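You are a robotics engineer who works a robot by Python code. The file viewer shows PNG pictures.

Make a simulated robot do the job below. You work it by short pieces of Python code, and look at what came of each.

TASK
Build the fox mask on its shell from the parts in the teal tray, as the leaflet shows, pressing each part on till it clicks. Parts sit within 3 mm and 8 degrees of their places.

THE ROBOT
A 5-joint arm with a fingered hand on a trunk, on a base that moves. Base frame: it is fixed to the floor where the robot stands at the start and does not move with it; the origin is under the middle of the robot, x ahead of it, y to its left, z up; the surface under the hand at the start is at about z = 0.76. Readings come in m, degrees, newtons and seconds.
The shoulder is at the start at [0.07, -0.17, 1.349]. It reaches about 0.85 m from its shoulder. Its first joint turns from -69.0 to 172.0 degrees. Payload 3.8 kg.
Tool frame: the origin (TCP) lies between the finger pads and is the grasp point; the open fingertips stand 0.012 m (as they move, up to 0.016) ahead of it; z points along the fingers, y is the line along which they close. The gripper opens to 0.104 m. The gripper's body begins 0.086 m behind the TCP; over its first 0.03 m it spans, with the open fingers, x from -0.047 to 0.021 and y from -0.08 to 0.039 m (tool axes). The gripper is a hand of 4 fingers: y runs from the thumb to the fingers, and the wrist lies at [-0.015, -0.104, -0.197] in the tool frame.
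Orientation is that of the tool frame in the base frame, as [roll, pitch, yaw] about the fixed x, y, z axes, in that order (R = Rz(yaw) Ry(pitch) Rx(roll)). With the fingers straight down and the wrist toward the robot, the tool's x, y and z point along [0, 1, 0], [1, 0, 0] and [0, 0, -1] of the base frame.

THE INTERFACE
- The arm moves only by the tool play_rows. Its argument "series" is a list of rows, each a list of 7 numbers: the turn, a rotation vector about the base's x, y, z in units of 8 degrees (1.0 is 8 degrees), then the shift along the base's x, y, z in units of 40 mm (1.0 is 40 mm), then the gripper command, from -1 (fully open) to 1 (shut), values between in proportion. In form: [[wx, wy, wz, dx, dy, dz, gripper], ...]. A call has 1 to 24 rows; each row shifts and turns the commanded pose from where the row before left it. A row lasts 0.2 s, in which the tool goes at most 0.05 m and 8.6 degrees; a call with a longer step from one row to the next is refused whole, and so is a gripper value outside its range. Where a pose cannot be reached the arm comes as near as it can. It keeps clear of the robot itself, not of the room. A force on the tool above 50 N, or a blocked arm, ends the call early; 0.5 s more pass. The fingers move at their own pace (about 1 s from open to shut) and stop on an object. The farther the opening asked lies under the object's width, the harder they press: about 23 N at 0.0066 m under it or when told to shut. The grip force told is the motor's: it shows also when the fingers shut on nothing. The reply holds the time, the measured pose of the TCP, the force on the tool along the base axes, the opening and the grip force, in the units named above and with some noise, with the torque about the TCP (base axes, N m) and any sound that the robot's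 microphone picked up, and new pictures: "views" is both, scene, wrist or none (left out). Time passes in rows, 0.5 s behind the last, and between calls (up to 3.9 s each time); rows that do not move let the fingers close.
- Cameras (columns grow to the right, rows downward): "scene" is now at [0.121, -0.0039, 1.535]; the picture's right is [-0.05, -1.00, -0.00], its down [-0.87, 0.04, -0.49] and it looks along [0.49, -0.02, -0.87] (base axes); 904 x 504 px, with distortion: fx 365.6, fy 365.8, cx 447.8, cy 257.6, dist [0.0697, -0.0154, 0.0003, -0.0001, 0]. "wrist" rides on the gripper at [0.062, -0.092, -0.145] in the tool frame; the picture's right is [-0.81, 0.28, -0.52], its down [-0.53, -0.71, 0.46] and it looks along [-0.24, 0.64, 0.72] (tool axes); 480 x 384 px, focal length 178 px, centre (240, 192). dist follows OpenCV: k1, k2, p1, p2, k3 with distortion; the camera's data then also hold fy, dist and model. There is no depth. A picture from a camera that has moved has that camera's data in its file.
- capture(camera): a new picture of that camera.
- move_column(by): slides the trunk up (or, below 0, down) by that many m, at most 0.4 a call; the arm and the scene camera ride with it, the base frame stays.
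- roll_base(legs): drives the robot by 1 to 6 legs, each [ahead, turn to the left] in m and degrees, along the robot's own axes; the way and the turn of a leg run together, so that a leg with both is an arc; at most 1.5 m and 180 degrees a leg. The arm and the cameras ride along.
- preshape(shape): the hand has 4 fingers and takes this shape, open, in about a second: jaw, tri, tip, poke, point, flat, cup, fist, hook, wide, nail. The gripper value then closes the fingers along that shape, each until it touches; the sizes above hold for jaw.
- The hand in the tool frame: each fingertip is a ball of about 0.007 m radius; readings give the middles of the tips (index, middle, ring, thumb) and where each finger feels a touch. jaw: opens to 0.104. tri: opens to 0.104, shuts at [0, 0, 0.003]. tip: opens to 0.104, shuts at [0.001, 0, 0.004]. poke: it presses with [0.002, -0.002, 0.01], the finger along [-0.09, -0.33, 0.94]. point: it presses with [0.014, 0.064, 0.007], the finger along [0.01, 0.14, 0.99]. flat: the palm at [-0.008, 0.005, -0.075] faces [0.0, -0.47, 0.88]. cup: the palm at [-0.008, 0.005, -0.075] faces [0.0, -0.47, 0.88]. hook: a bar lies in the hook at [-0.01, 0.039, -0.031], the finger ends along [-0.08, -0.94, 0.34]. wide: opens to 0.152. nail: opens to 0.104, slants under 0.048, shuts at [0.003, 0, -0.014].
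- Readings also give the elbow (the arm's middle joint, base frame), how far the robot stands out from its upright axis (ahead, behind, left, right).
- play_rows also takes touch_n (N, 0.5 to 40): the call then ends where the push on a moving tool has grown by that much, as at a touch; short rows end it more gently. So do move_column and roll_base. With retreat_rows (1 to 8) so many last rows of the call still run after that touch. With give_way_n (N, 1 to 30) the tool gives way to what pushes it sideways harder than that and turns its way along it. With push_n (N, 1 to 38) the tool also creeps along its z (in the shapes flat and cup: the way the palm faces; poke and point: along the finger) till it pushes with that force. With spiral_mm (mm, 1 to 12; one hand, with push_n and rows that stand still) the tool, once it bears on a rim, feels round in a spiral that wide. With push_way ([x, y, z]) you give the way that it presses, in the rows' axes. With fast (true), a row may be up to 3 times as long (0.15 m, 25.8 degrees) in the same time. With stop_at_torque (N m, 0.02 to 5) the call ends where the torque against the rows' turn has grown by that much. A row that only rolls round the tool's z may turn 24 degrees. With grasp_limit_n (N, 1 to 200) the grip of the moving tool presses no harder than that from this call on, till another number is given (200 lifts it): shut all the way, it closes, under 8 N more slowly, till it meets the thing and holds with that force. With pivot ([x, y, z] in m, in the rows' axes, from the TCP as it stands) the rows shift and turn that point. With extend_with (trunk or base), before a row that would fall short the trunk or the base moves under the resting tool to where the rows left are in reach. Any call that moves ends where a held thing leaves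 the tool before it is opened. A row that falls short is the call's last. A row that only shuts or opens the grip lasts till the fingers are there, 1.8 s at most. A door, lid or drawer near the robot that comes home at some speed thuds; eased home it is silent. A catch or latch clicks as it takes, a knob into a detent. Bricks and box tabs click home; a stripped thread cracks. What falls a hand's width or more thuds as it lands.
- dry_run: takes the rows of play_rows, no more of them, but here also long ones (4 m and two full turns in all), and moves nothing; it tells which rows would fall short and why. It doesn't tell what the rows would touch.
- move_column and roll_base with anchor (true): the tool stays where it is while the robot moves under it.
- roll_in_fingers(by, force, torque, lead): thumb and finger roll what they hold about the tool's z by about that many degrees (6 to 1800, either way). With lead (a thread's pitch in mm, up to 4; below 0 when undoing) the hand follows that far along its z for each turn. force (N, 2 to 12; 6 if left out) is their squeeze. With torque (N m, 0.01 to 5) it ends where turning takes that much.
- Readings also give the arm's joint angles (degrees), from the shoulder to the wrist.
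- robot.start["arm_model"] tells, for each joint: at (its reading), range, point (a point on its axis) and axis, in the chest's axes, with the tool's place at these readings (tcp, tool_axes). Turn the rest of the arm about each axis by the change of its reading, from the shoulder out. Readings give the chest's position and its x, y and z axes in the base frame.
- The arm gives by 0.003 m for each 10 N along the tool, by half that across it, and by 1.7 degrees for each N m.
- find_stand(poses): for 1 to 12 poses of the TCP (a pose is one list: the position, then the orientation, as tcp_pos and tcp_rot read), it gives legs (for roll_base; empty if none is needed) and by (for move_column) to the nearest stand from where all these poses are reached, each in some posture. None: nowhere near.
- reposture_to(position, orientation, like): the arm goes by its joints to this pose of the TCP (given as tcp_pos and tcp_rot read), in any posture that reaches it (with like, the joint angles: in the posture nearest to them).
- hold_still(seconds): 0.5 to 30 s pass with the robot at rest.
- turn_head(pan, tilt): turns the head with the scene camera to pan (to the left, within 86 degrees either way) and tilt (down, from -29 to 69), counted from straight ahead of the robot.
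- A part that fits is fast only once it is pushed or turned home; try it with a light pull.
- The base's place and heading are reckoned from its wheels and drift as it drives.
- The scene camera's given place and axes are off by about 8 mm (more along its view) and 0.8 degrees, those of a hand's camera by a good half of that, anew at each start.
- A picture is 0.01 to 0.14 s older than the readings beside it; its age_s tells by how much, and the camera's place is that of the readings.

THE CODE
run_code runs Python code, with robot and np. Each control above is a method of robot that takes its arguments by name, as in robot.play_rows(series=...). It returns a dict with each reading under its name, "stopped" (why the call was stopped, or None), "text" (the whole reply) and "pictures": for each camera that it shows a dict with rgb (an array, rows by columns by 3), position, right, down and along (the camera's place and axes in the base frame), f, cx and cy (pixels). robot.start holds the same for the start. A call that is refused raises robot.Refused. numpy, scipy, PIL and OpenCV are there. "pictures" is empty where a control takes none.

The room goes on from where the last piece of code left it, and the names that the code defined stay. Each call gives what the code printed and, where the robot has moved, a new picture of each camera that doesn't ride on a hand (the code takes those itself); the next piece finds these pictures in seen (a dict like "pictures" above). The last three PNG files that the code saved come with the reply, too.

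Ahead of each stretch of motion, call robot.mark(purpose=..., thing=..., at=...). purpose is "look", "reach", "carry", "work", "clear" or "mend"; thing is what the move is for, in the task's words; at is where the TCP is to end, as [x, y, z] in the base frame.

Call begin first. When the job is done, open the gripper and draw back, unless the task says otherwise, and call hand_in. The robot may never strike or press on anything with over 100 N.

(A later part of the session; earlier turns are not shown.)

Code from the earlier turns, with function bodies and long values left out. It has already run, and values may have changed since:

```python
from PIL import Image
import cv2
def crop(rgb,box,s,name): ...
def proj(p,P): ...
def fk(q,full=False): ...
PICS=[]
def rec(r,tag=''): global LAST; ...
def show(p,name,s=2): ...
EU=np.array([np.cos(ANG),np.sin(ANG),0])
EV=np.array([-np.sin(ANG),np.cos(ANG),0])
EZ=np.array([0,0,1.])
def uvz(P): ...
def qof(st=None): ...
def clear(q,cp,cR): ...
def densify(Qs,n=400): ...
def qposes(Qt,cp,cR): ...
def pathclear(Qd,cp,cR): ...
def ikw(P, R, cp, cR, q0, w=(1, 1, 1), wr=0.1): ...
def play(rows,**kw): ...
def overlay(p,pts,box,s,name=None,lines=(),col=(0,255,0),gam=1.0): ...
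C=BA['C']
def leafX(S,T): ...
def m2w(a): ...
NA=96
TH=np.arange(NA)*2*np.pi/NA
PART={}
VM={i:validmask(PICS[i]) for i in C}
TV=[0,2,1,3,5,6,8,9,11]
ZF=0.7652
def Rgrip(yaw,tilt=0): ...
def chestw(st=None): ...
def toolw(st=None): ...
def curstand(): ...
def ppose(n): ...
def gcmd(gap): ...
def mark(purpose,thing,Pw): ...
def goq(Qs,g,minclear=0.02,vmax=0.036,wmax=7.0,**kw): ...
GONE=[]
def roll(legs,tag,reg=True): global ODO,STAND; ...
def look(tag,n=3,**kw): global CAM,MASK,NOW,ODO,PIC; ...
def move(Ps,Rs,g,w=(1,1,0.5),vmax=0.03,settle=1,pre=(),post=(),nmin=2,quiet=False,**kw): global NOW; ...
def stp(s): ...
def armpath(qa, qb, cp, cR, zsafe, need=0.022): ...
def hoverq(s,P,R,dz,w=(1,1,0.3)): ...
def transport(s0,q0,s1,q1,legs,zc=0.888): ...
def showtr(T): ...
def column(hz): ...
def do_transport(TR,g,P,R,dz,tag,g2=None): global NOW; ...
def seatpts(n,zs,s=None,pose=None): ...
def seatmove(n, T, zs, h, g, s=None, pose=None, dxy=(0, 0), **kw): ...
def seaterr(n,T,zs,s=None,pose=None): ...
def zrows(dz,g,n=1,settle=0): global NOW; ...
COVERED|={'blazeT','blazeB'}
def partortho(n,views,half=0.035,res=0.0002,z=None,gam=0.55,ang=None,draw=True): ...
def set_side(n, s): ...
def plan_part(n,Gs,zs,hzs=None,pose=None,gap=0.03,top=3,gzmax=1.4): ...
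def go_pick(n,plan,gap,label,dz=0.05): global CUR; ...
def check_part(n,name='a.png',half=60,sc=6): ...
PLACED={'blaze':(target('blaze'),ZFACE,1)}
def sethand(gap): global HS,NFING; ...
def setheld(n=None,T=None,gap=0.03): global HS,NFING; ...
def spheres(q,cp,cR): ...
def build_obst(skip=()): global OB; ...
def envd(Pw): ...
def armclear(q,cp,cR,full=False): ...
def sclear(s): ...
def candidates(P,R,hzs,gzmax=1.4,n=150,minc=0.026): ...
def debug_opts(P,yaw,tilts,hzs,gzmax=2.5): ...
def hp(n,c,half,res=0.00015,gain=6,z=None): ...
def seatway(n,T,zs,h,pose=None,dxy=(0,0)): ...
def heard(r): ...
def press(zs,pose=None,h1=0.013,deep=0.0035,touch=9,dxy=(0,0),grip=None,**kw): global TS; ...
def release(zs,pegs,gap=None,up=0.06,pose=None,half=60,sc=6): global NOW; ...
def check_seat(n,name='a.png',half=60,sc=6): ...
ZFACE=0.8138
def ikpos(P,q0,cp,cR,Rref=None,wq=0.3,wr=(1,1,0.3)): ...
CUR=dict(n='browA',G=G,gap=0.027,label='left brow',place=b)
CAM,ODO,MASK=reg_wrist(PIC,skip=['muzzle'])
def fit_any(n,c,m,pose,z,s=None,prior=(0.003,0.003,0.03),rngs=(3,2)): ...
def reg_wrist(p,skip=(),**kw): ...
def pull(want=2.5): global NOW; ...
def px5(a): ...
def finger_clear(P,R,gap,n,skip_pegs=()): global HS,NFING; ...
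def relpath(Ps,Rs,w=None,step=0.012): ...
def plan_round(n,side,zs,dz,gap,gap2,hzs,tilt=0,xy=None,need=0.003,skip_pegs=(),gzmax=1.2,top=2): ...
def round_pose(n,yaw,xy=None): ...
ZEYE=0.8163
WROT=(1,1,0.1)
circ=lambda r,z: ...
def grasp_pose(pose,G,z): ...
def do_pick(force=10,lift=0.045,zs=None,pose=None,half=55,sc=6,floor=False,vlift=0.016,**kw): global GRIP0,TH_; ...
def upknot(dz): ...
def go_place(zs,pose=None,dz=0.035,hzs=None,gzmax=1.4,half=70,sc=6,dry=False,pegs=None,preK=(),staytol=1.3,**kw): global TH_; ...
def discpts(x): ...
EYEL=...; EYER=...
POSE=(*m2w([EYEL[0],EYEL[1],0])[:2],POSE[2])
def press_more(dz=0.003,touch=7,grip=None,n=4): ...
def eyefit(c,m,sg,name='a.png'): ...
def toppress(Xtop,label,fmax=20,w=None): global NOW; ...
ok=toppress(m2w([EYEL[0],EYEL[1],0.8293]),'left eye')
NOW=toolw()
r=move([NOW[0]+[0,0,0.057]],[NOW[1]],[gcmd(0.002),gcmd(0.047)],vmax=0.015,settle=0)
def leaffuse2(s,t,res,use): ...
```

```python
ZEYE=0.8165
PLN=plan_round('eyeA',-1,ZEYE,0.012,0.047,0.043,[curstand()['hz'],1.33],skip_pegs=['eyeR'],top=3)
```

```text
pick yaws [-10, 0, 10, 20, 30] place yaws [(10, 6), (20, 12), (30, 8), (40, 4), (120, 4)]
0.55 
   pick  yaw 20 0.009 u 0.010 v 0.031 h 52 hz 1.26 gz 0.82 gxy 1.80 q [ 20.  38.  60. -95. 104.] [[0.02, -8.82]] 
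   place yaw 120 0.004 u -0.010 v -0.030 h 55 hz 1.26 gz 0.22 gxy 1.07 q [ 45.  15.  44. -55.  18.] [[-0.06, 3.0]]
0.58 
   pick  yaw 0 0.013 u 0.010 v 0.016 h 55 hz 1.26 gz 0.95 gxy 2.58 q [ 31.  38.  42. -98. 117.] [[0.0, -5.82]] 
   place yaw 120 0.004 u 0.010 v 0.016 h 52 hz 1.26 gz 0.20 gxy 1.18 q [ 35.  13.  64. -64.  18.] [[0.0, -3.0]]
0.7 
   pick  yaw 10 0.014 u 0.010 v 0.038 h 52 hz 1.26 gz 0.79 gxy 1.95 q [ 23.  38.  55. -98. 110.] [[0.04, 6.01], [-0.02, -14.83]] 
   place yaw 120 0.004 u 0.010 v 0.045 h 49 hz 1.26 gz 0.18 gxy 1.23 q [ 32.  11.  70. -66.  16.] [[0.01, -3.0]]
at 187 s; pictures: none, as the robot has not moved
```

```python
def shelf_knots(q1,s,P):
    cp,cR=stp(s); P1=cR@fk(q1)[0]+cp; best=None
    for back,up in((0.07,0.03),(0.1,0.04),(0.1,0.06),(0.14,0.06),(0.05,0.03)):
        for dv in(0,0.04,-0.04):
            qc=ikpos(P1-EU*back+EV*dv+EZ*up,q1,cp,cR); qm=ikpos(P1-EU*back*0.4+EV*dv*0.5+EZ*up*0.35,q1,cp,cR)
            cl=min(pathclear(densify([qc,qm,q1],14),cp,cR).values()); m=min(cl,0.022)+0.5*min(min(clear(qc,cp,cR).values()),0.05)-0.02*back-0.02*abs(dv)
            if best is None or m>best[0]: best=(m,cl,qc,qm)
    return best[1:]
def go_pick(n,plan,gap,label,dz=0.05,shelf=False):
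    global CUR,NOW
    c,G,a,b,l1,l2=plan; P,R=grasp_pose(ppose(n),G,ZF); CUR=dict(n=n,G=G,gap=gap,label=label,place=b); build_obst(); sethand(gap); s0=curstand()
    q1,e,d=hoverq(a,P,R,dz)
    if not shelf:
        TR=transport(s0,qof(),a,q1,l1); showtr(TR); mark('reach',label,P); do_transport(TR,gcmd(gap),P,R,dz,n+'_pick')
    else:
        cl,qc,qm=shelf_knots(q1,a,P); print('slide-in clearance',cl); assert cl>0.015
        assert abs(a['hz']-s0['hz'])<0.004 or a['hz']<s0['hz']
        TR=transport(dict(s0,hz=a['hz']),ikpos(qposes([qof()],*stp(dict(s0,hz=a['hz'])))[0][0]+EZ*(s0['hz']-a['hz']),qof(),*stp(dict(s0,hz=a['hz']))) if s0['hz']-a['hz']>0.004 else qof(),a,qc,l1); showtr(TR); mark('reach',label,P)
        if s0['hz']-a['hz']>0.004:
            K,ex,L=armpath(qof(),TR['qc'],*stp(s0),0.888); assert ex>=0; goq(K,gcmd(gap),minclear=None); column(a['hz'])
        elif TR['A']: r=goq(TR['A'],gcmd(gap),minclear=None); assert not r['stopped']
        if l1: roll(l1,n+'_pick')
        cp,cR=chestw(); s=dict(curstand(),q=a['q']); s['q'],e0,d=ikw(P,R,cp,cR,a['q'],w=WROT); print('residual',e0.round(2)); q1,e,d=hoverq(s,P,R,dz); cl,qc,qm=shelf_knots(q1,s,P)
        K=armpath(qof(),qc,cp,cR,0.875)[0] if np.abs(qof()-qc).max()>0.12 else []
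        r=goq(list(K)+[qm,q1],gcmd(gap),minclear=0.012,vmax=0.03); assert not r['stopped']; CUR['out']=[qm,qc]
    look(n+'_hover',6); C[PIC['id']]=CAM; VM[PIC['id']]=MASK; TV.append(PIC['id']); check_part(n)
go_pick('eyeA',PLN[0],0.047,'right eye',dz=0.035,shelf=True); show(PIC,'b.png')
```

```text
slide-in clearance 0.02
carry q [  -3.   44.  111. -112.   98.] sweep 0.062 knots 6 0 len [76.  0.] legs [[0.02, -8.82]] | u 0.010 v 0.031 h 52 hz 1.26 gz 0.82 gxy 1.80 q [ 20.  38.  60. -95. 104.]
err mm [-1.8  0.5 -1.2] deg [ 0.34 -0.37 -0.28] dq [-0.4  0.   0.2  0.4  0.7] rows 12 
scene reg n 117 e 0.06 shift mm 2.5 1.5 deg -0.06 | stand u 0.014 v 0.032 h 51.8
residual [-0.02 -0.   -0.21]
err mm [0.5 0.2 0.8] deg [-0.08  0.19 -0.02] dq [ 0.3  0.2 -0.2 -0.3 -0.2] rows 7 
reg 63 x [-0.68 -0.8   0.12  0.09 -0.08  0.73] parts 4 leaf 0 pegs 0 res [0.26]
pose in this picture vs model mm,deg [-0.62  0.33 37.64] err 0.34 67
at 193 s; pictures: scene, a.png, b.png
```

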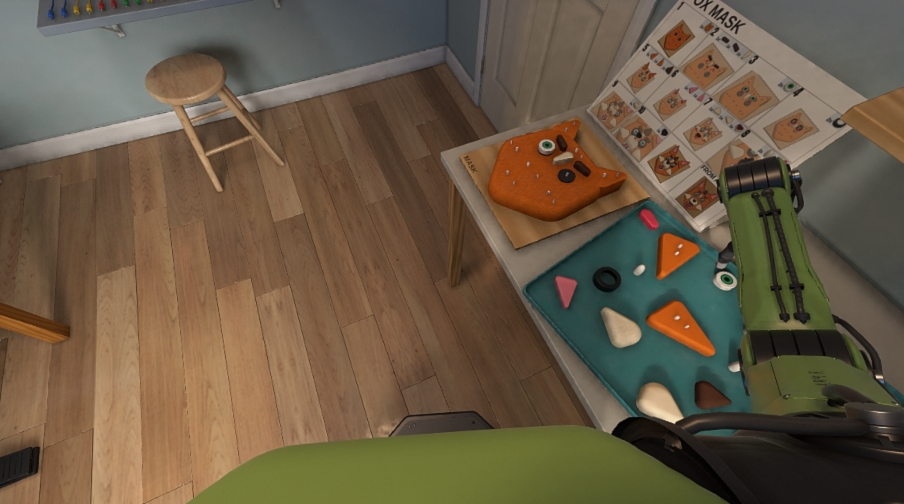

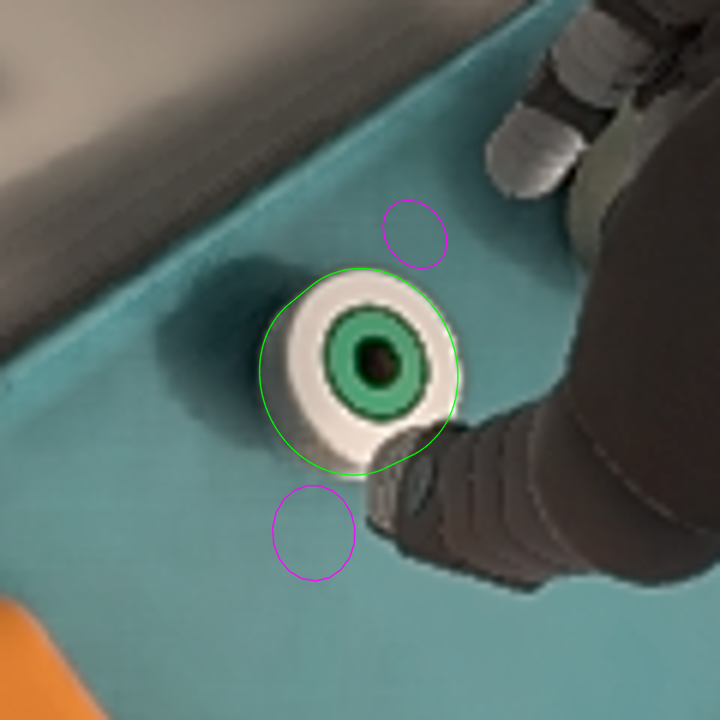

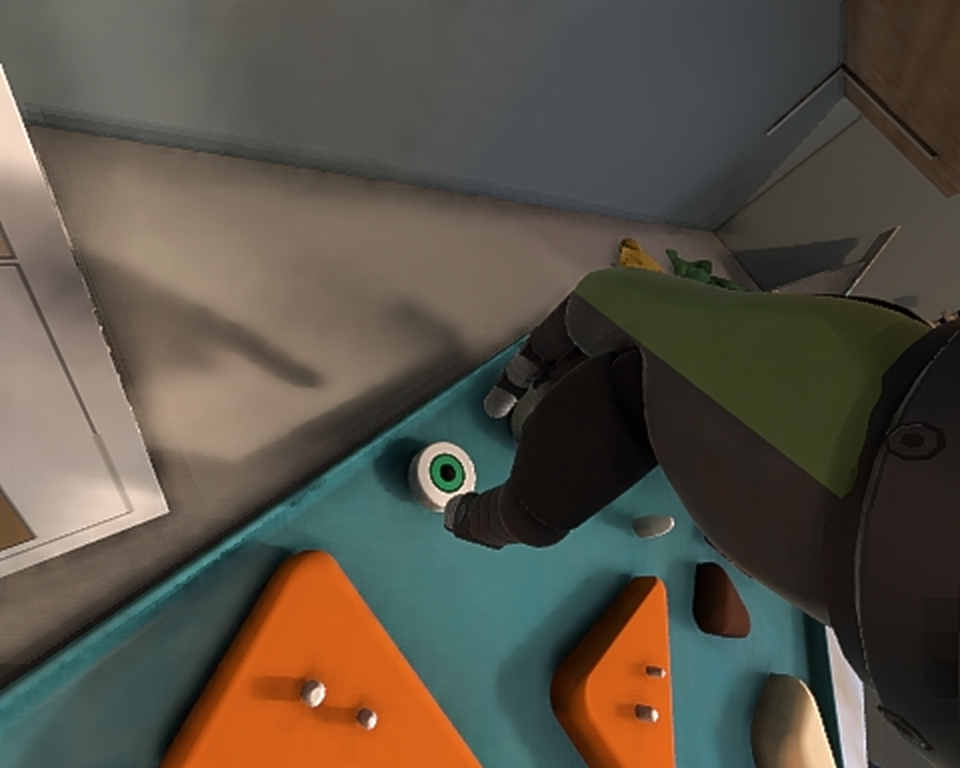

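View /workdir/runs/start0/a.png

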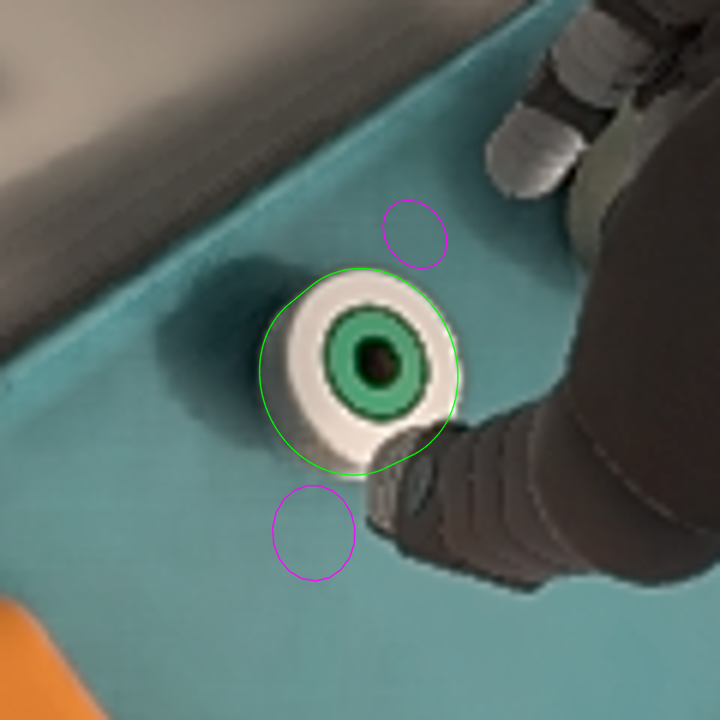

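```python
import inspect
import types
fs=[k for k,v in globals().items() if isinstance(v,types.FunctionType) and v.__module__ in (None,'__main__',globals().get('__name__'))]
print(fs)
print(CUR['G'],CUR['gap'],CUR['place'])
print(ZEYE,ZFACE,EYEL,EYER,COVERED,GONE,list(PLACED))
for n in PART: print(n,np.round(uvz([PART[n]['x'],PART[n]['y'],0])[:2],3),round(np.degrees(PART[n]['th'])),PART[n]['s'])
```

```text
['crop', 'cam_R', 'proj', 'ray', 'onz', 'ortho', 'grid', 'avgcap', 'rod', 'fk', 'Rdown', 'rows_to', 'ik3', 'Ry_', 'Rx_', 'ik5', 'inlim', 'feasmap', 'tri', 'plane', 'line2', 'resid6', 'ortho2', 'isomap', 'rec', 'brief', 'snap', 'show', 'uvz', 'xyz', 'Rz', 'wcam', 'chest', 'qof', 'tool', 'spheres', 'boxd', 'envd', 'clear', 'leafpt', 'viewscore', 'searchview', 'stand', 'densify', 'timed', 'poserows', 'qposes', 'pathclear', 'ikw', 'play', 'goq', 'leafH', 'leafview', 'tcpw', 'leafmap', 'gray', 'validmask', 'matchH', 'nrm', 'rc2px', 'warped', 'corr', 'rod3', 'runBA', 'overlay', 'pegblob', 'leafX', 'leaffuse', 'm2w', 'w2m', 'mgrid', 'o2px', 'trim', 'leaf_mask_img', 'drawm', 'outline', 'pcentroid', 'mpoints', 'place', 'hull2', 'sdist', 'samples', 'teal', 'sample_rgb', 'edges_teal', 'kind', 'ppts', 'hull3', 'showparts', 'visible', 'fitpose', 'hyps', 'fitkind', 'f', 'align_outline', 'regauge', 'RzV', 'chk', 'umax', 'armclear', 'stands_for', 'sclear', 'yawrow', 'sethand', 'Rgrip', 'o2w', 'chestw', 'toolw', 'curstand', 'arcvec', 'legpath', 'baseplan', 'scost', 'fmt', 'hzcost', 'jcost', 'candidates', 'planpair', 'target', 'grasp_pose', 'ppose', 'wc', 'leafrect', 'leafobs', 'handmask', 'picmask', 'odo_about', 'reg_leaf', 'sweepclear', 'hoverq', 'gcmd', 'w2o', 'mark', 'snap2', 'roll', 'pegX', 'reg_wrist', 'addview', 'tool_from_pic', 'cartq', 'tool_from_cam', 'look', 'effchest', 'relpath',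 'torows', 'move', 'extras', 'refit', 'edges_any', 'tightmask', 'inhand', 'T_from', 'seatpose', 'planone', 'lm', '_envd0', 'setheld', 'stp', 'armpath', 'transport', 'showtr', 'column', 'do_transport', 'heldpts', 'seatpts', 'showplace', 'seatmove', 'seaterr', 'zrows', 'partortho', 'set_side', 'plan_part', 'go_pick', 'check_part', 'do_pick', 'go_place', 'build_obst', 'debug_opts', 'hp', 'seatway', 'heard', 'press', 'pull', 'release', 'check_seat', 'ikpos', 'fit_any', '_reg0', 'px5', 'finger_clear', 'plan_round', 'round_pose', 'circ', 'upknot', 'discpts', 'press_more', 'eyefit', 'toppress', 'leaffuse2', 'shelf_knots']
{'a': 0, 'b': 0, 'phi': np.float64(-21.233517436083446), 'dz': 0.012, 'tilt': 0} 0.047 {'u': np.float64(-0.010000000000000092), 'v': np.float64(-0.030285644531249354), 'h': np.float64(55.0), 'q': array([ 0.7932,  0.2615,  0.7746, -0.962 ,  0.3067]), 'gz': np.float64(0.21975190770687458), 'gxy': np.float64(1.0693571057767928), 'hz': np.float64(1.2598), 'eh': np.float64(-1.1332033059257007), 'yaw': 120, 'fc': np.float64(0.003959459010590248)}
0.8165 0.8138 [-0.0024  0.044   0.0189  0.8178] [-0.0023 -0.0438  0.0189  0.8176] {'eyeL', 'browLo', 'browLi', 'blazeT', 'browRi', 'blazeB', 'browRo'} ['blaze', 'browB', 'browA', 'eyeB'] ['blaze', 'browB', 'browA', 'eyeB']
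tongue [0.653 0.395] 247 1
earA [0.642 0.304] 171 1
eyeA [0.693 0.217] -49 -1
mouth [0.687 0.116] -117 1
ringA [0.724 0.012] -27 1
browA [ 0.72  -0.056] 262 1
muzzle [0.642 0.002] 135 1
fangA [0.553 0.299] -170 1
fangB [0.586 0.082] -192 1
earB [0.547 0.178] -73 -1
ringB [0.483 0.308] -106 1
cheekA [0.446 0.213] -18 1
pinkA [0.397 0.321] -120 -1
eyeB [0.388 0.242] 158 1
tri [0.51  0.061] -60 1
pinkB [ 0.508 -0.02 ] 8 1
browB [ 0.509 -0.091] 399 -1
cheekB [0.424 0.082] 366 -1
blaze [ 0.432 -0.008] 75 1
nose [ 0.456 -0.111] 360 1
at 193 s; pictures: none, as the robot has not moved
```

```python
PART['eyeA']['x']+=-0.0006*0.7; PART['eyeA']['y']+=0.0003*0.7
do_pick(6,lift=0.03,zs=ZEYE,floor=True,vlift=0.006)
```

```text
move res [0.08 0.01 0.72] reading-plan mm [-0.6  0.   1.9] F [0.6, 0.6, 0.4] gap 0.0456 0.0 | stopped in row 12: the force on the tool changed by as much as was asked; the commanded pose now lies on the row's line, as far along as the tool got {"joints allow a turn about the tool's z of": [10.0, 0.0], 'stopped in row 12': "the force on the tool changed by as much as was asked; the commanded pose now lies on the row's line, as far along as the tool got"}
grip 0.0309 6.1 [0.6, -1.0, 0.9] [[0.0013, 0.0193, 0.0062], None, None, [0.0001, -0.0188, 0.0041]] 
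reg 64 x [-0.84  1.01  0.23  0.03 -0.08 -0.42] parts 2 leaf 0 pegs 0 res [0.27]
tool above floor mm [11.8 11.1 12. ]
move res [-1.35 -0.21 -1.5 ] reading-plan mm [ 0.4  0.4 -0.7] F [0.0, -0.1, 0.7] gap 0.0298 5.7 |  {'touch': [[-0.0002, 0.0183, 0.0039], None, None, [0.0002, -0.0186, 0.0034]], "joints allow a turn about the tool's z of": [10.0, 0.0]}
reg 65 x [ 0.06  1.    0.08  0.01 -0.01  0.13] parts 2 leaf 0 pegs 0 res [0.23]
inhand d [ 0.59 -2.61 -0.9   0.12 -0.21 -0.29] sd [0.22 0.3  6.37 0.61 0.65 0.34] n [77, 76] res [0.17, 0.31] touch [ 2.1 -0.5]
part in tool mm [ 1.  -1.2 11.9]
at 199 s; pictures: scene, a.png
```

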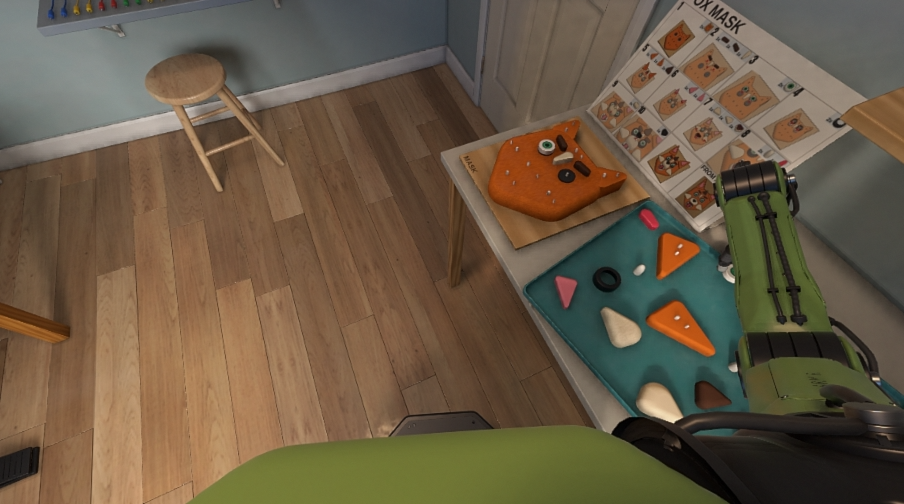

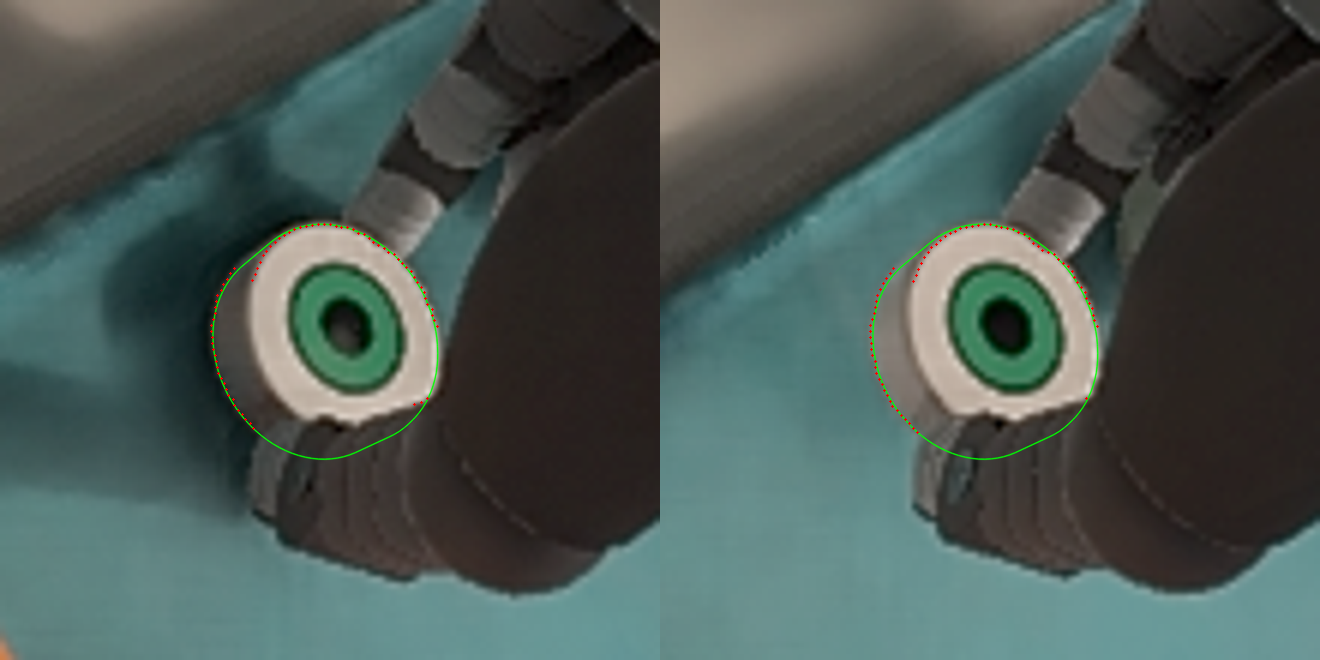

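```python
POSE=round_pose('eyeA',120,xy=m2w([EYER[0],EYER[1],0])[:2])
TR=go_place(ZEYE,pose=POSE,preK=CUR['out'],hzs=[round(curstand()['hz'],3)],dry=True)
print(curstand())
```

```text
carry q [ 34.  14.  73. -72.  20.] sweep 1 knots 8 0 len [78.  0.] legs [] | u 0.014 v 0.027 h 52 hz 1.26 gz 0.00 gxy 0.00 q [ 33.  14.  68. -66.  20.]
{'table': 0.015, 'shell': 0.028, 'parts': 0.026, 'shelf': 0.052, 'leaf': 0.097, 'wall': 0.226}
{'u': np.float64(0.014112003174667466), 'v': np.float64(0.027346806626638333), 'h': np.float64(52.240313302817206), 'hz': np.float64(1.2612), 'q': array([ 0.3334,  0.6894,  1.1606, -1.775 ,  1.8186])}
at 199 s; pictures: none, as the robot has not moved
```

```python
go_place(ZEYE,pose=POSE,preK=CUR['out'],hzs=[round(curstand()['hz'],3)])
```

```text
carry q [ 34.  14.  73. -72.  20.] sweep 1 knots 8 0 len [78.  0.] legs [] | u 0.014 v 0.027 h 52 hz 1.26 gz 0.00 gxy 0.00 q [ 33.  14.  68. -66.  20.]
{'table': 0.015, 'shell': 0.028, 'parts': 0.026, 'shelf': 0.052, 'leaf': 0.097, 'wall': 0.226}
err mm [-0.6 -0.4 -0.2] deg [-0.11 -0.06 -0.02] dq [-0.1  0.1  0.4 -0.3 -0. ] rows 18 
residual at the target [-0.23 -0.25 -0.88]
reg 66 x [ 1.88 -0.81 -0.34  0.04  0.03  0.78] parts 0 leaf 24 pegs 8 res [0.04, 0.14]
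inhand d [-0.79 -0.12 -0.18  0.04 -0.15 -0.3 ] sd [0.14 0.24 2.26 0.61 0.63 0.33] n [79] res [0.11] touch [ 1.2 -1.2]
seat error mm (up,left,z) [ 1.76  0.16 35.77] deg (about up,left,z) [-0.4 -0.5 -2.6]
at 203 s; pictures: scene, a.png, b.png
```

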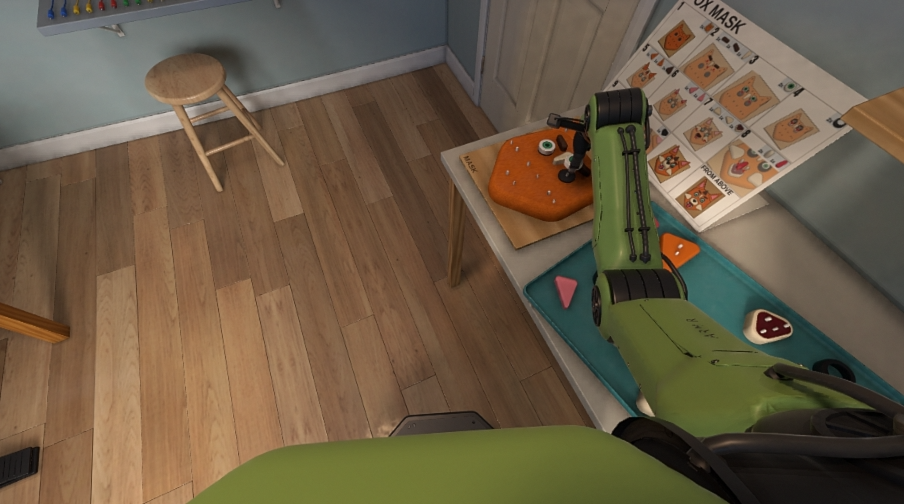

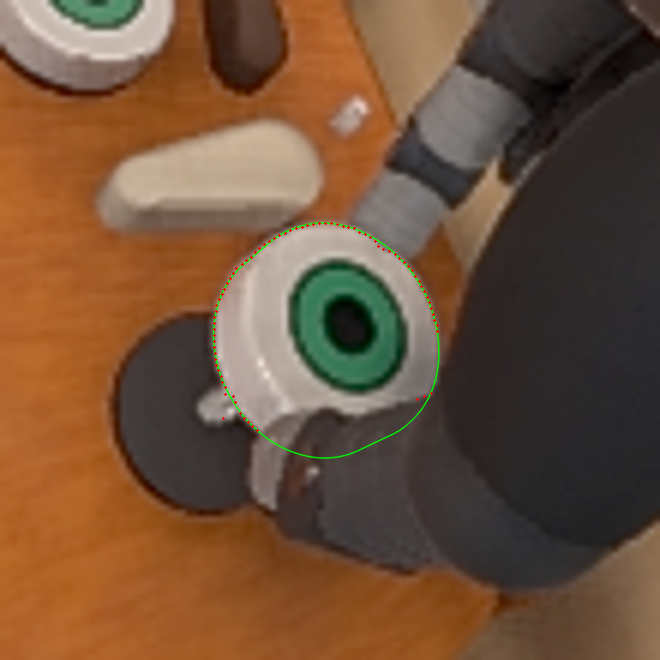

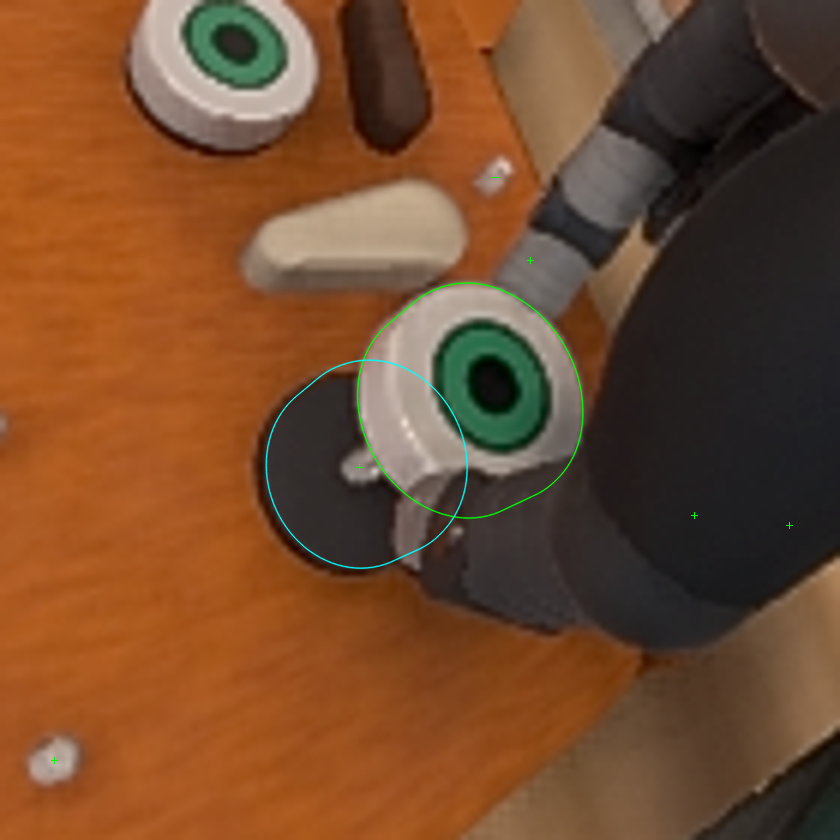

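```python
sn=press(ZEYE,pose=POSE,name='b.png'); print(sn); print(LAST['text'][-900:])
```

```text
move res [-0.02 -0.03 -2.16] reading-plan mm [-3.   0.3  1. ] F [-0.8, 0.6, 4.9] gap 0.0302 5.6 |  {'touch': [[-0.0003, 0.0178, 0.0044], None, None, [0.0002, -0.0181, 0.0029]], "joints allow a turn about the tool's z of": [0.0, 0.0]}
reg 67 x [ 0.99  0.2  -0.   -0.01  0.08  0.39] parts 0 leaf 30 pegs 8 res [0.03, 0.09]
inhand d [ 0.8   0.99 -0.17  0.85 -1.98  0.2 ] sd [0.17 0.3  2.79 1.13 1.3  0.42] n [73] res [0.12] touch [ 0.2 -0.2]
seat error mm (up,left,z) [ 0.38  0.34 -0.08] deg (about up,left,z) [-0.3 -2.2 -2.3]
False
time_s: 205.8
tcp_pos: [0.6763, 0.3446, 0.8262]
tcp_rot: [179.6, -0.8, 118.0]
ft_force: [-0.8, 0.6, 4.9]
torque: [-0.04, -0.02, 0.02]
finger_gap: 0.0302
gripper_force: 5.6
shape: tip
fingertips: [[-0.0008, 0.023, 0.0046], [-0.009, -0.0035, -0.058], [-0.0247, -0.0039, -0.0662], [0.0018, -0.0246, 0.0027]]
touch: [[-0.0003, 0.0178, 0.0044], -, -, [0.0002, -0.0181, 0.0029]]
joint angles: [32.1, 13.7, 0.0, 68.5, 0.0, -65.6, 20.3]
elbow: [0.3917, 0.0805, 0.9952]
joints allow a turn about the tool's z of: [0.0, 0.0]
trunk travel left (down, up): [-0.713, 0.227]
robot x, y, heading: [0.0301, 0.0205, 51.4]
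stands out: [0.703, 0.272, 0.309, 0.362]
chest position: [0.029, 0.0203, 1.2612]
chest axes: [[0.6207, 0.784, 0.0007], [-0.784, 0.6207, -0.0002], [-0.0006, -0.0004, 1.0]]
head pan, tilt: [-2.8, 60.7]
at 206 s; pictures: scene, b.png
```

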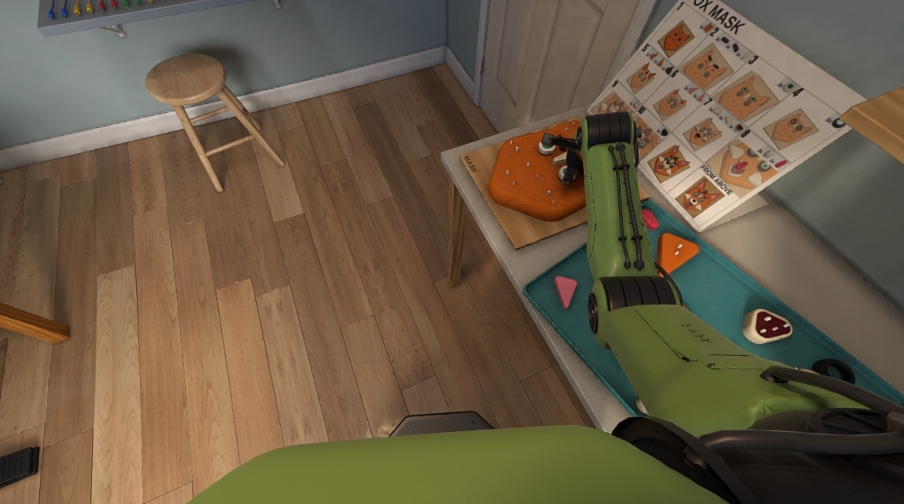

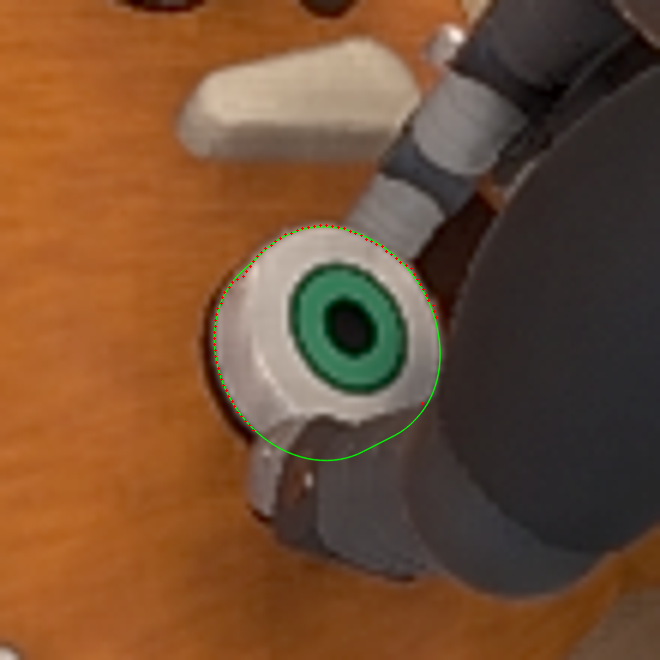

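```python
sn=press_more(0.0022,touch=5,n=3); print(sn)
```

```text
more [-0.56, 0.6, 6.78] 0.031 [[-0.0005, 0.0179, 0.0044], None, None, [-0.0006, -0.0192, 0.0025]] heard:  
False
at 207 s; pictures: scene
```

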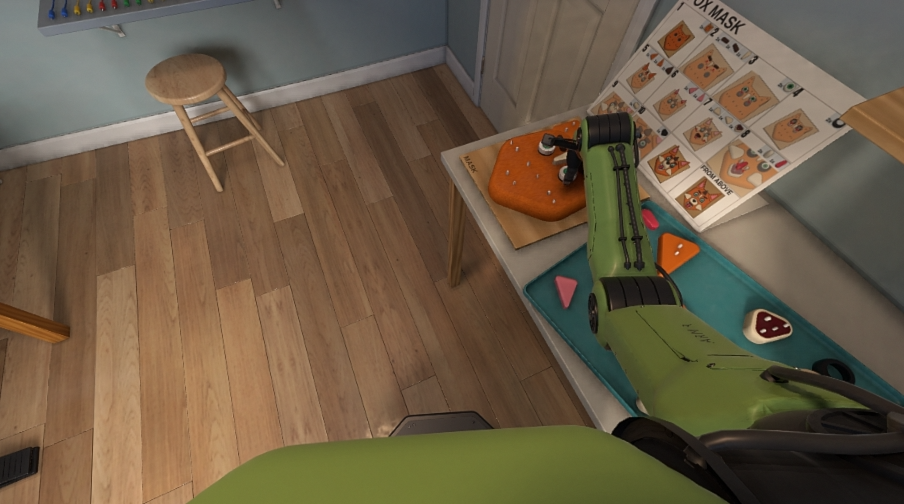

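```python
mark('clear','right eye',toolw()[0]+[0,0,0.06])
r=play(zrows(0.0038,1.0,2,1)); print(r['ft_force'],r['tcp_pos'])
release(ZEYE,{'eyeR'},gap=0.043,pose=POSE)
```

```text
[0.4, 1.0, 2.6] [0.6764, 0.3447, 0.8278]
open 0.0421 [0.5, 1.5, -0.2] None 
move res [-0.12 -0.12 -1.24] reading-plan mm [ 1.5  0.3 -2.3] F [0.7, -0.4, -0.9] gap 0.0421 0.1 |  {"joints allow a turn about the tool's z of": [0.0, 0.0]}
reg 68 x [ 0.05  0.36 -0.03 -0.01  0.1  -0.2 ] parts 0 leaf 24 pegs 9 res [0.06, 0.09]
eyeA seated off by (up,left) mm [-0.06 -0.29] deg -2.6 edges 82
at 211 s; pictures: scene, a.png
```

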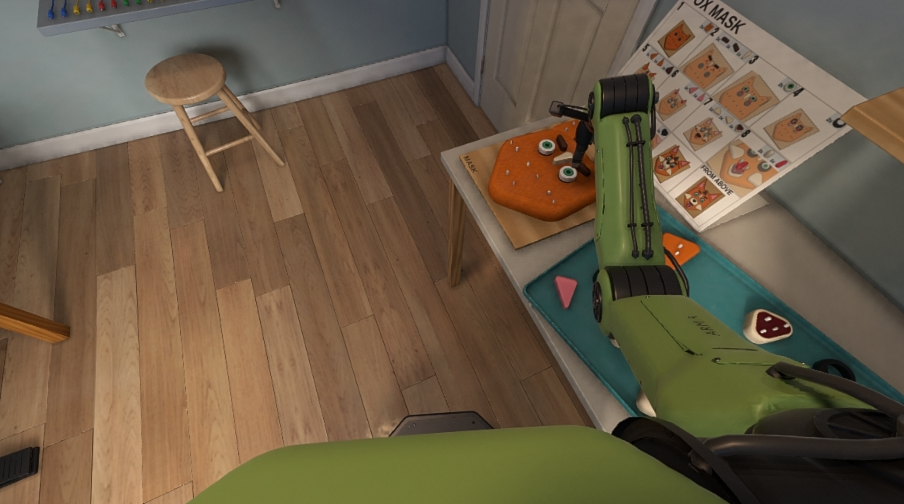

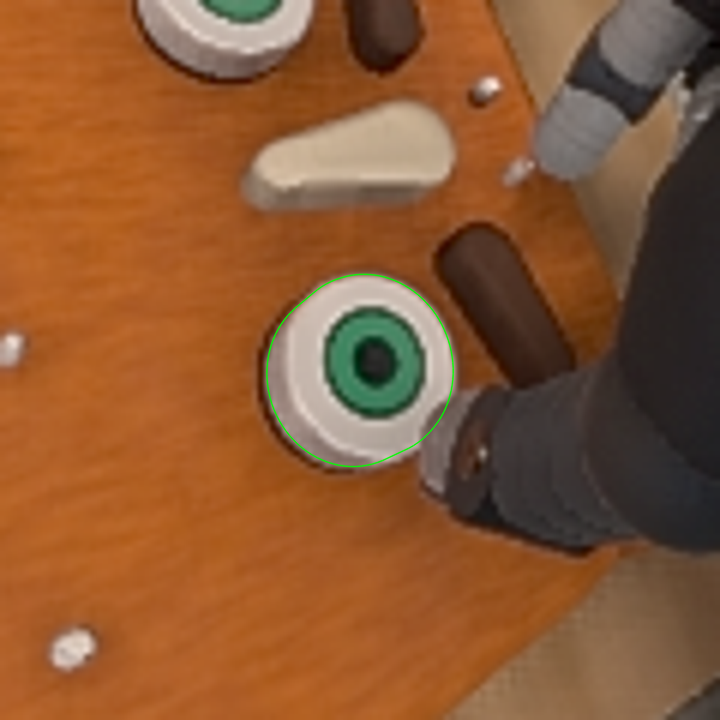

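View /workdir/runs/start0/leaf.png

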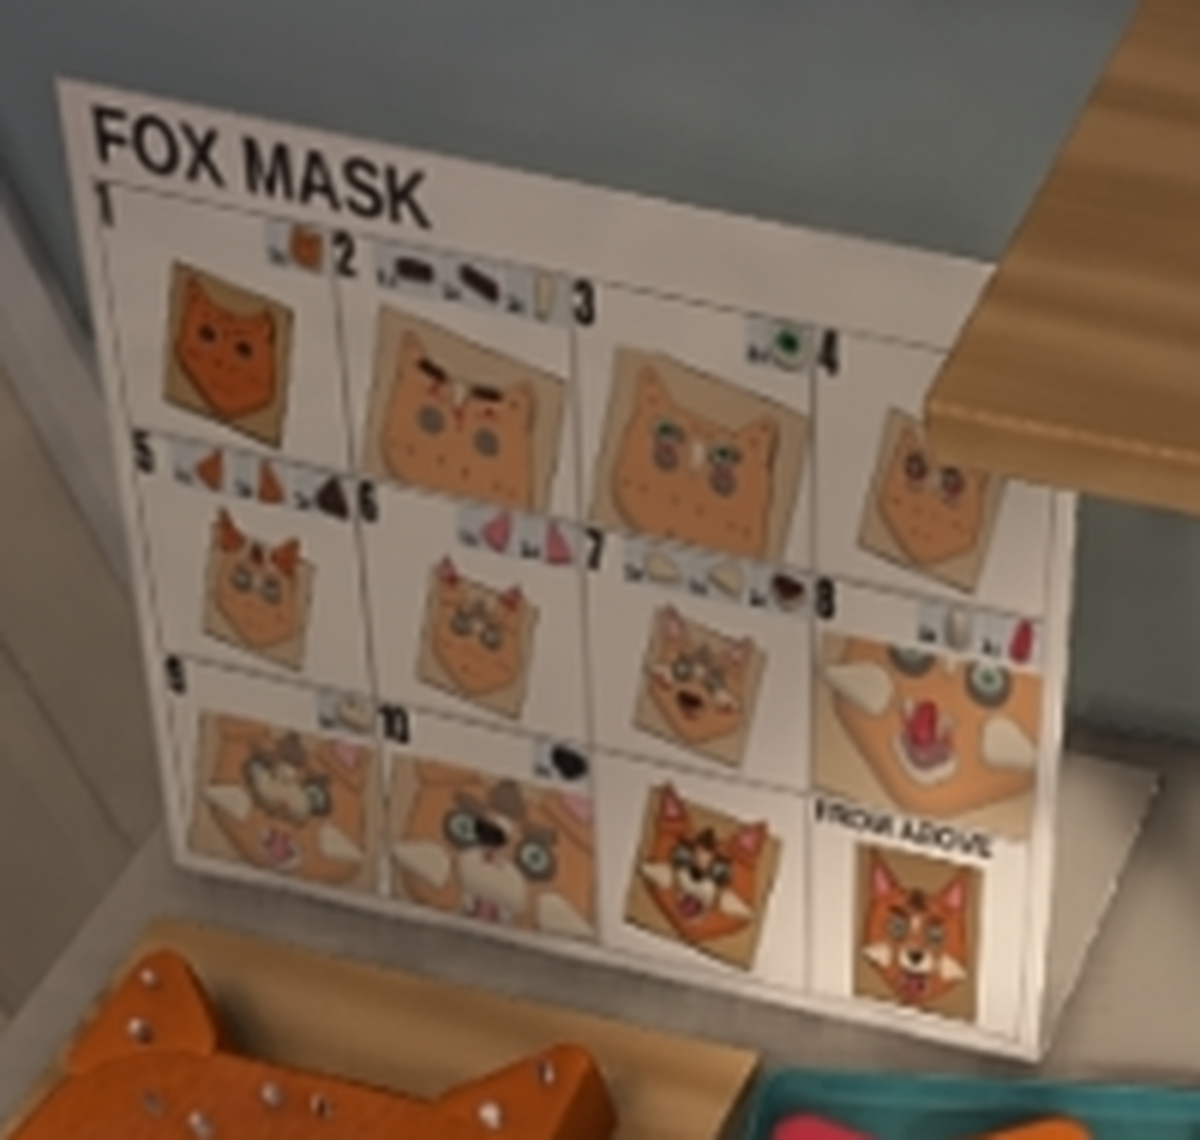

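View /workdir/runs/start0/c.png

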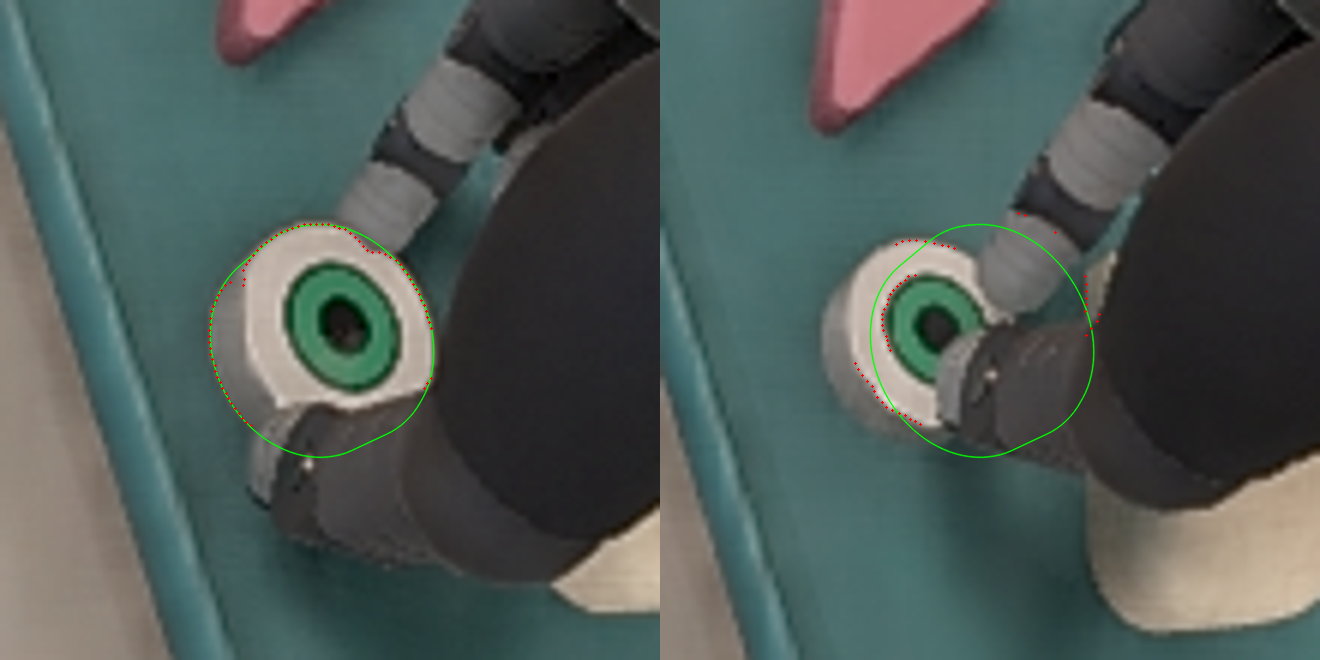

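View /workdir/runs/start0/tray.png

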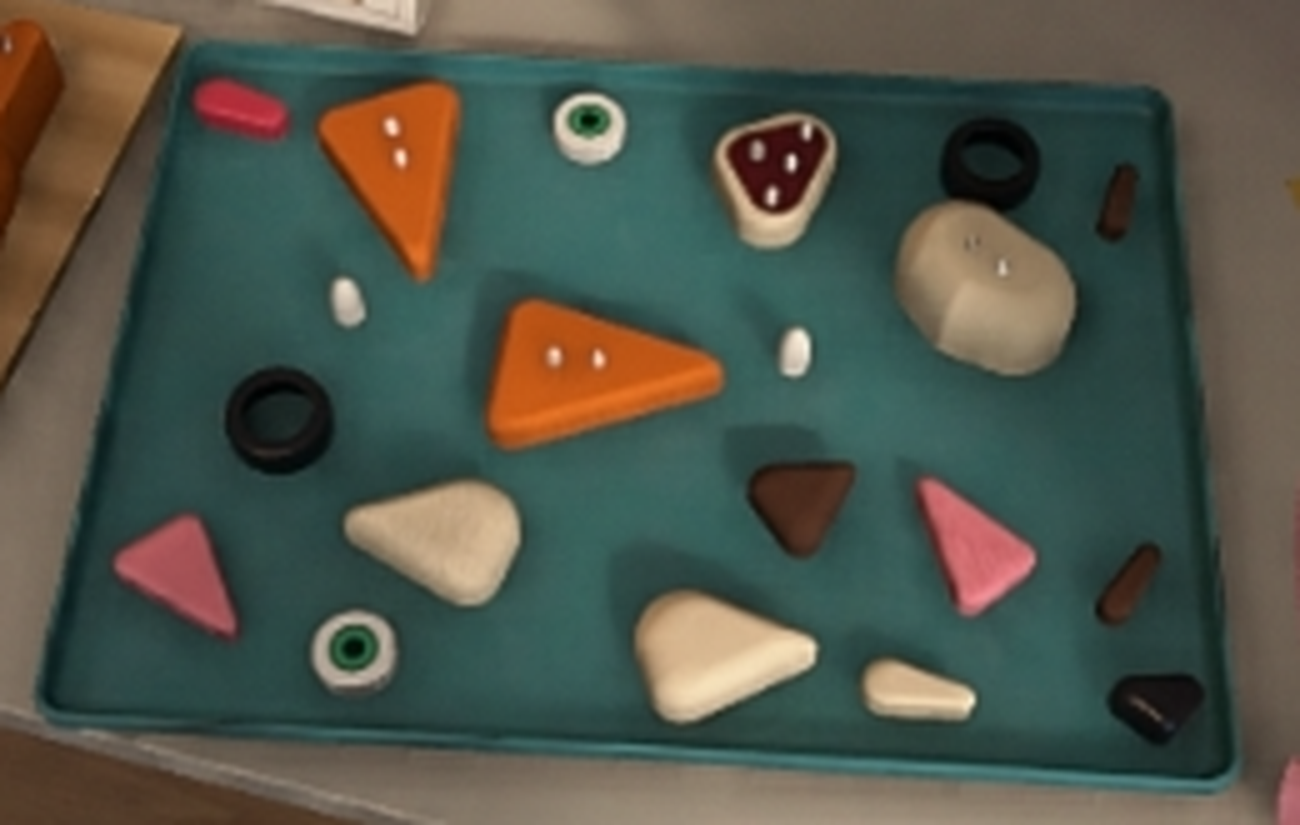

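```python
import time
WROT=(1,1,0.1); XYL=m2w([EYEL[0],EYEL[1],0])[:2]; XYR=m2w([EYER[0],EYER[1],0])[:2]
CUR_SUPPORT=['eyeA','eyeB']
t0=time.time()
PL_BR=plan_round('ringB',-1,ZFACE,0.0145,0.061,0.056,[1.26],xy=XYR,need=0.002)
PL_BL=plan_round('ringB',1,ZFACE,0.0145,0.061,0.056,[1.26],xy=XYL,need=0.002)
print(time.time()-t0)
```

```text
pick yaws [-40, -30, -20, -10, 0, 10, 20, 30, 40, 50, 60, 70, 80, 90, 100, 110, 120, 130] place yaws [(10, 5), (20, 11), (30, 6)]
1.19 
   pick  yaw 120 0.003 u -0.070 v -0.129 h 37 hz 1.26 gz 0.07 gxy 1.11 q [ 34.   4.  58. -55.   6.] [[-0.18, -14.87]] 
   place yaw 30 0.006 u -0.070 v 0.094 h 76 hz 1.26 gz 0.70 gxy 2.65 q [ 31.  42.  48. -99. 107.] [[0.03, 36.01], [0.19, 2.99]]
1.24 
   pick  yaw 110 0.007 u -0.070 v -0.123 h 49 hz 1.26 gz 0.33 gxy 1.21 q [ 24.  17.  71. -62.  27.] [[-0.07, -14.99], [-0.1, 12.12]] 
   place yaw 30 0.006 u -0.070 v 0.094 h 76 hz 1.26 gz 0.70 gxy 2.65 q [ 31.  42.  48. -99. 107.] [[0.07, 27.01], [0.15, -0.01]]
pick yaws [-40, -30, -20, -10, 0, 10, 20, 30, 40, 50, 60, 70, 80, 90, 100, 110, 120, 130] place yaws [(110, 4), (120, 9)]
0.49 
   pick  yaw 110 0.007 u 0.010 v 0.026 h 43 hz 1.26 gz 0.45 gxy 1.58 q [ -1.  17. 107. -71.  28.] [[-0.01, -8.87]] 
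   place yaw 120 0.009 u 0.010 v 0.024 h 61 hz 1.26 gz 0.28 gxy 1.11 q [ 46.  18.  42. -55.  22.] [[-0.0, 18.0]]
0.61 
   pick  yaw 120 0.003 u -0.070 v -0.129 h 37 hz 1.26 gz 0.07 gxy 1.11 q [ 34.   4.  58. -55.   6.] [[-0.18, -14.87]] 
   place yaw 120 0.009 u 0.010 v 0.050 h 58 hz 1.26 gz 0.24 gxy 1.10 q [ 42.  17.  50. -58.  21.] [[0.2, 21.0]]
17.062455654144287
at 211 s; pictures: none, as the robot has not moved
```

```python
PL_AR=plan_round('ringA',-1,ZFACE,0.0145,0.059,0.056,[1.2,1.26],xy=XYR,need=0.002)
for side,xy in((1,XYL),(-1,XYR)):
    print([(yaw,round(finger_clear(np.r_[xy,ZFACE+0.0145],Rgrip(yaw),0.056,'ringB')*1e3,1)) for yaw in range(-30,171,10)])
print([(yaw,round(finger_clear(np.r_[ppose('ringB')[:2],ZF+0.0145],Rgrip(yaw),0.061,'ringB')*1e3,1)) for yaw in range(-30,171,10)])
print([(yaw,round(finger_clear(np.r_[ppose('ringA')[:2],ZF+0.0145],Rgrip(yaw),0.059,'ringA')*1e3,1)) for yaw in range(-30,171,10)])
```

```text
pick yaws [] place yaws [(10, 5), (20, 11), (30, 6)]
[(-30, np.float64(-1.7)), (-20, np.float64(-4.6)), (-10, np.float64(-6.1)), (0, np.float64(-6.5)), (10, np.float64(-4.4)), (20, np.float64(-1.3)), (30, np.float64(-0.9)), (40, np.float64(-6.6)), (50, np.float64(-7.7)), (60, np.float64(-7.7)), (70, np.float64(-7.7)), (80, np.float64(-7.7)), (90, np.float64(-5.9)), (100, np.float64(-1.6)), (110, np.float64(3.7)), (120, np.float64(9.4)), (130, np.float64(8.2)), (140, np.float64(1.7)), (150, np.float64(-3.7)), (160, np.float64(-5.0)), (170, np.float64(-6.4))]
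[(-30, np.float64(-6.0)), (-20, np.float64(-5.5)), (-10, np.float64(-4.9)), (0, np.float64(-1.1)), (10, np.float64(5.1)), (20, np.float64(11.5)), (30, np.float64(5.6)), (40, np.float64(0.4)), (50, np.float64(-3.9)), (60, np.float64(-7.4)), (70, np.float64(-7.7)), (80, np.float64(-7.7)), (90, np.float64(-7.7)), (100, np.float64(-7.7)), (110, np.float64(-3.1)), (120, np.float64(-0.6)), (130, np.float64(-3.6)), (140, np.float64(-5.2)), (150, np.float64(-5.7)), (160, np.float64(-5.2)), (170, np.float64(-3.6))]
[(-30, np.float64(21.8)), (-20, np.float64(22.1)), (-10, np.float64(20.8)), (0, np.float64(20.9)), (10, np.float64(22.3)), (20, np.float64(24.0)), (30, np.float64(16.8)), (40, np.float64(11.1)), (50, np.float64(7.7)), (60, np.float64(7.7)), (70, np.float64(10.7)), (80, np.float64(15.6)), (90, np.float64(21.4)), (100, np.float64(13.5)), (110, np.float64(6.9)), (120, np.float64(3.0)), (130, np.float64(3.7)), (140, np.float64(7.9)), (150, np.float64(13.3)), (160, np.float64(19.7)), (170, np.float64(27.0))]
[(-30, np.float64(6.1)), (-20, np.float64(10.0)), (-10, np.float64(13.7)), (0, np.float64(14.0)), (10, np.float64(15.0)), (20, np.float64(6.0)), (30, np.float64(-3.2)), (40, np.float64(-11.6)), (50, np.float64(-17.0)), (60, np.float64(-17.0)), (70, np.float64(-17.0)), (80, np.float64(-17.0)), (90, np.float64(-12.1)), (100, np.float64(-4.7)), (110, np.float64(3.4)), (120, np.float64(8.8)), (130, np.float64(13.1)), (140, np.float64(18.5)), (150, np.float64(24.2)), (160, np.float64(26.7)), (170, np.float64(25.2))]
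at 211 s; pictures: none, as the robot has not moved
```

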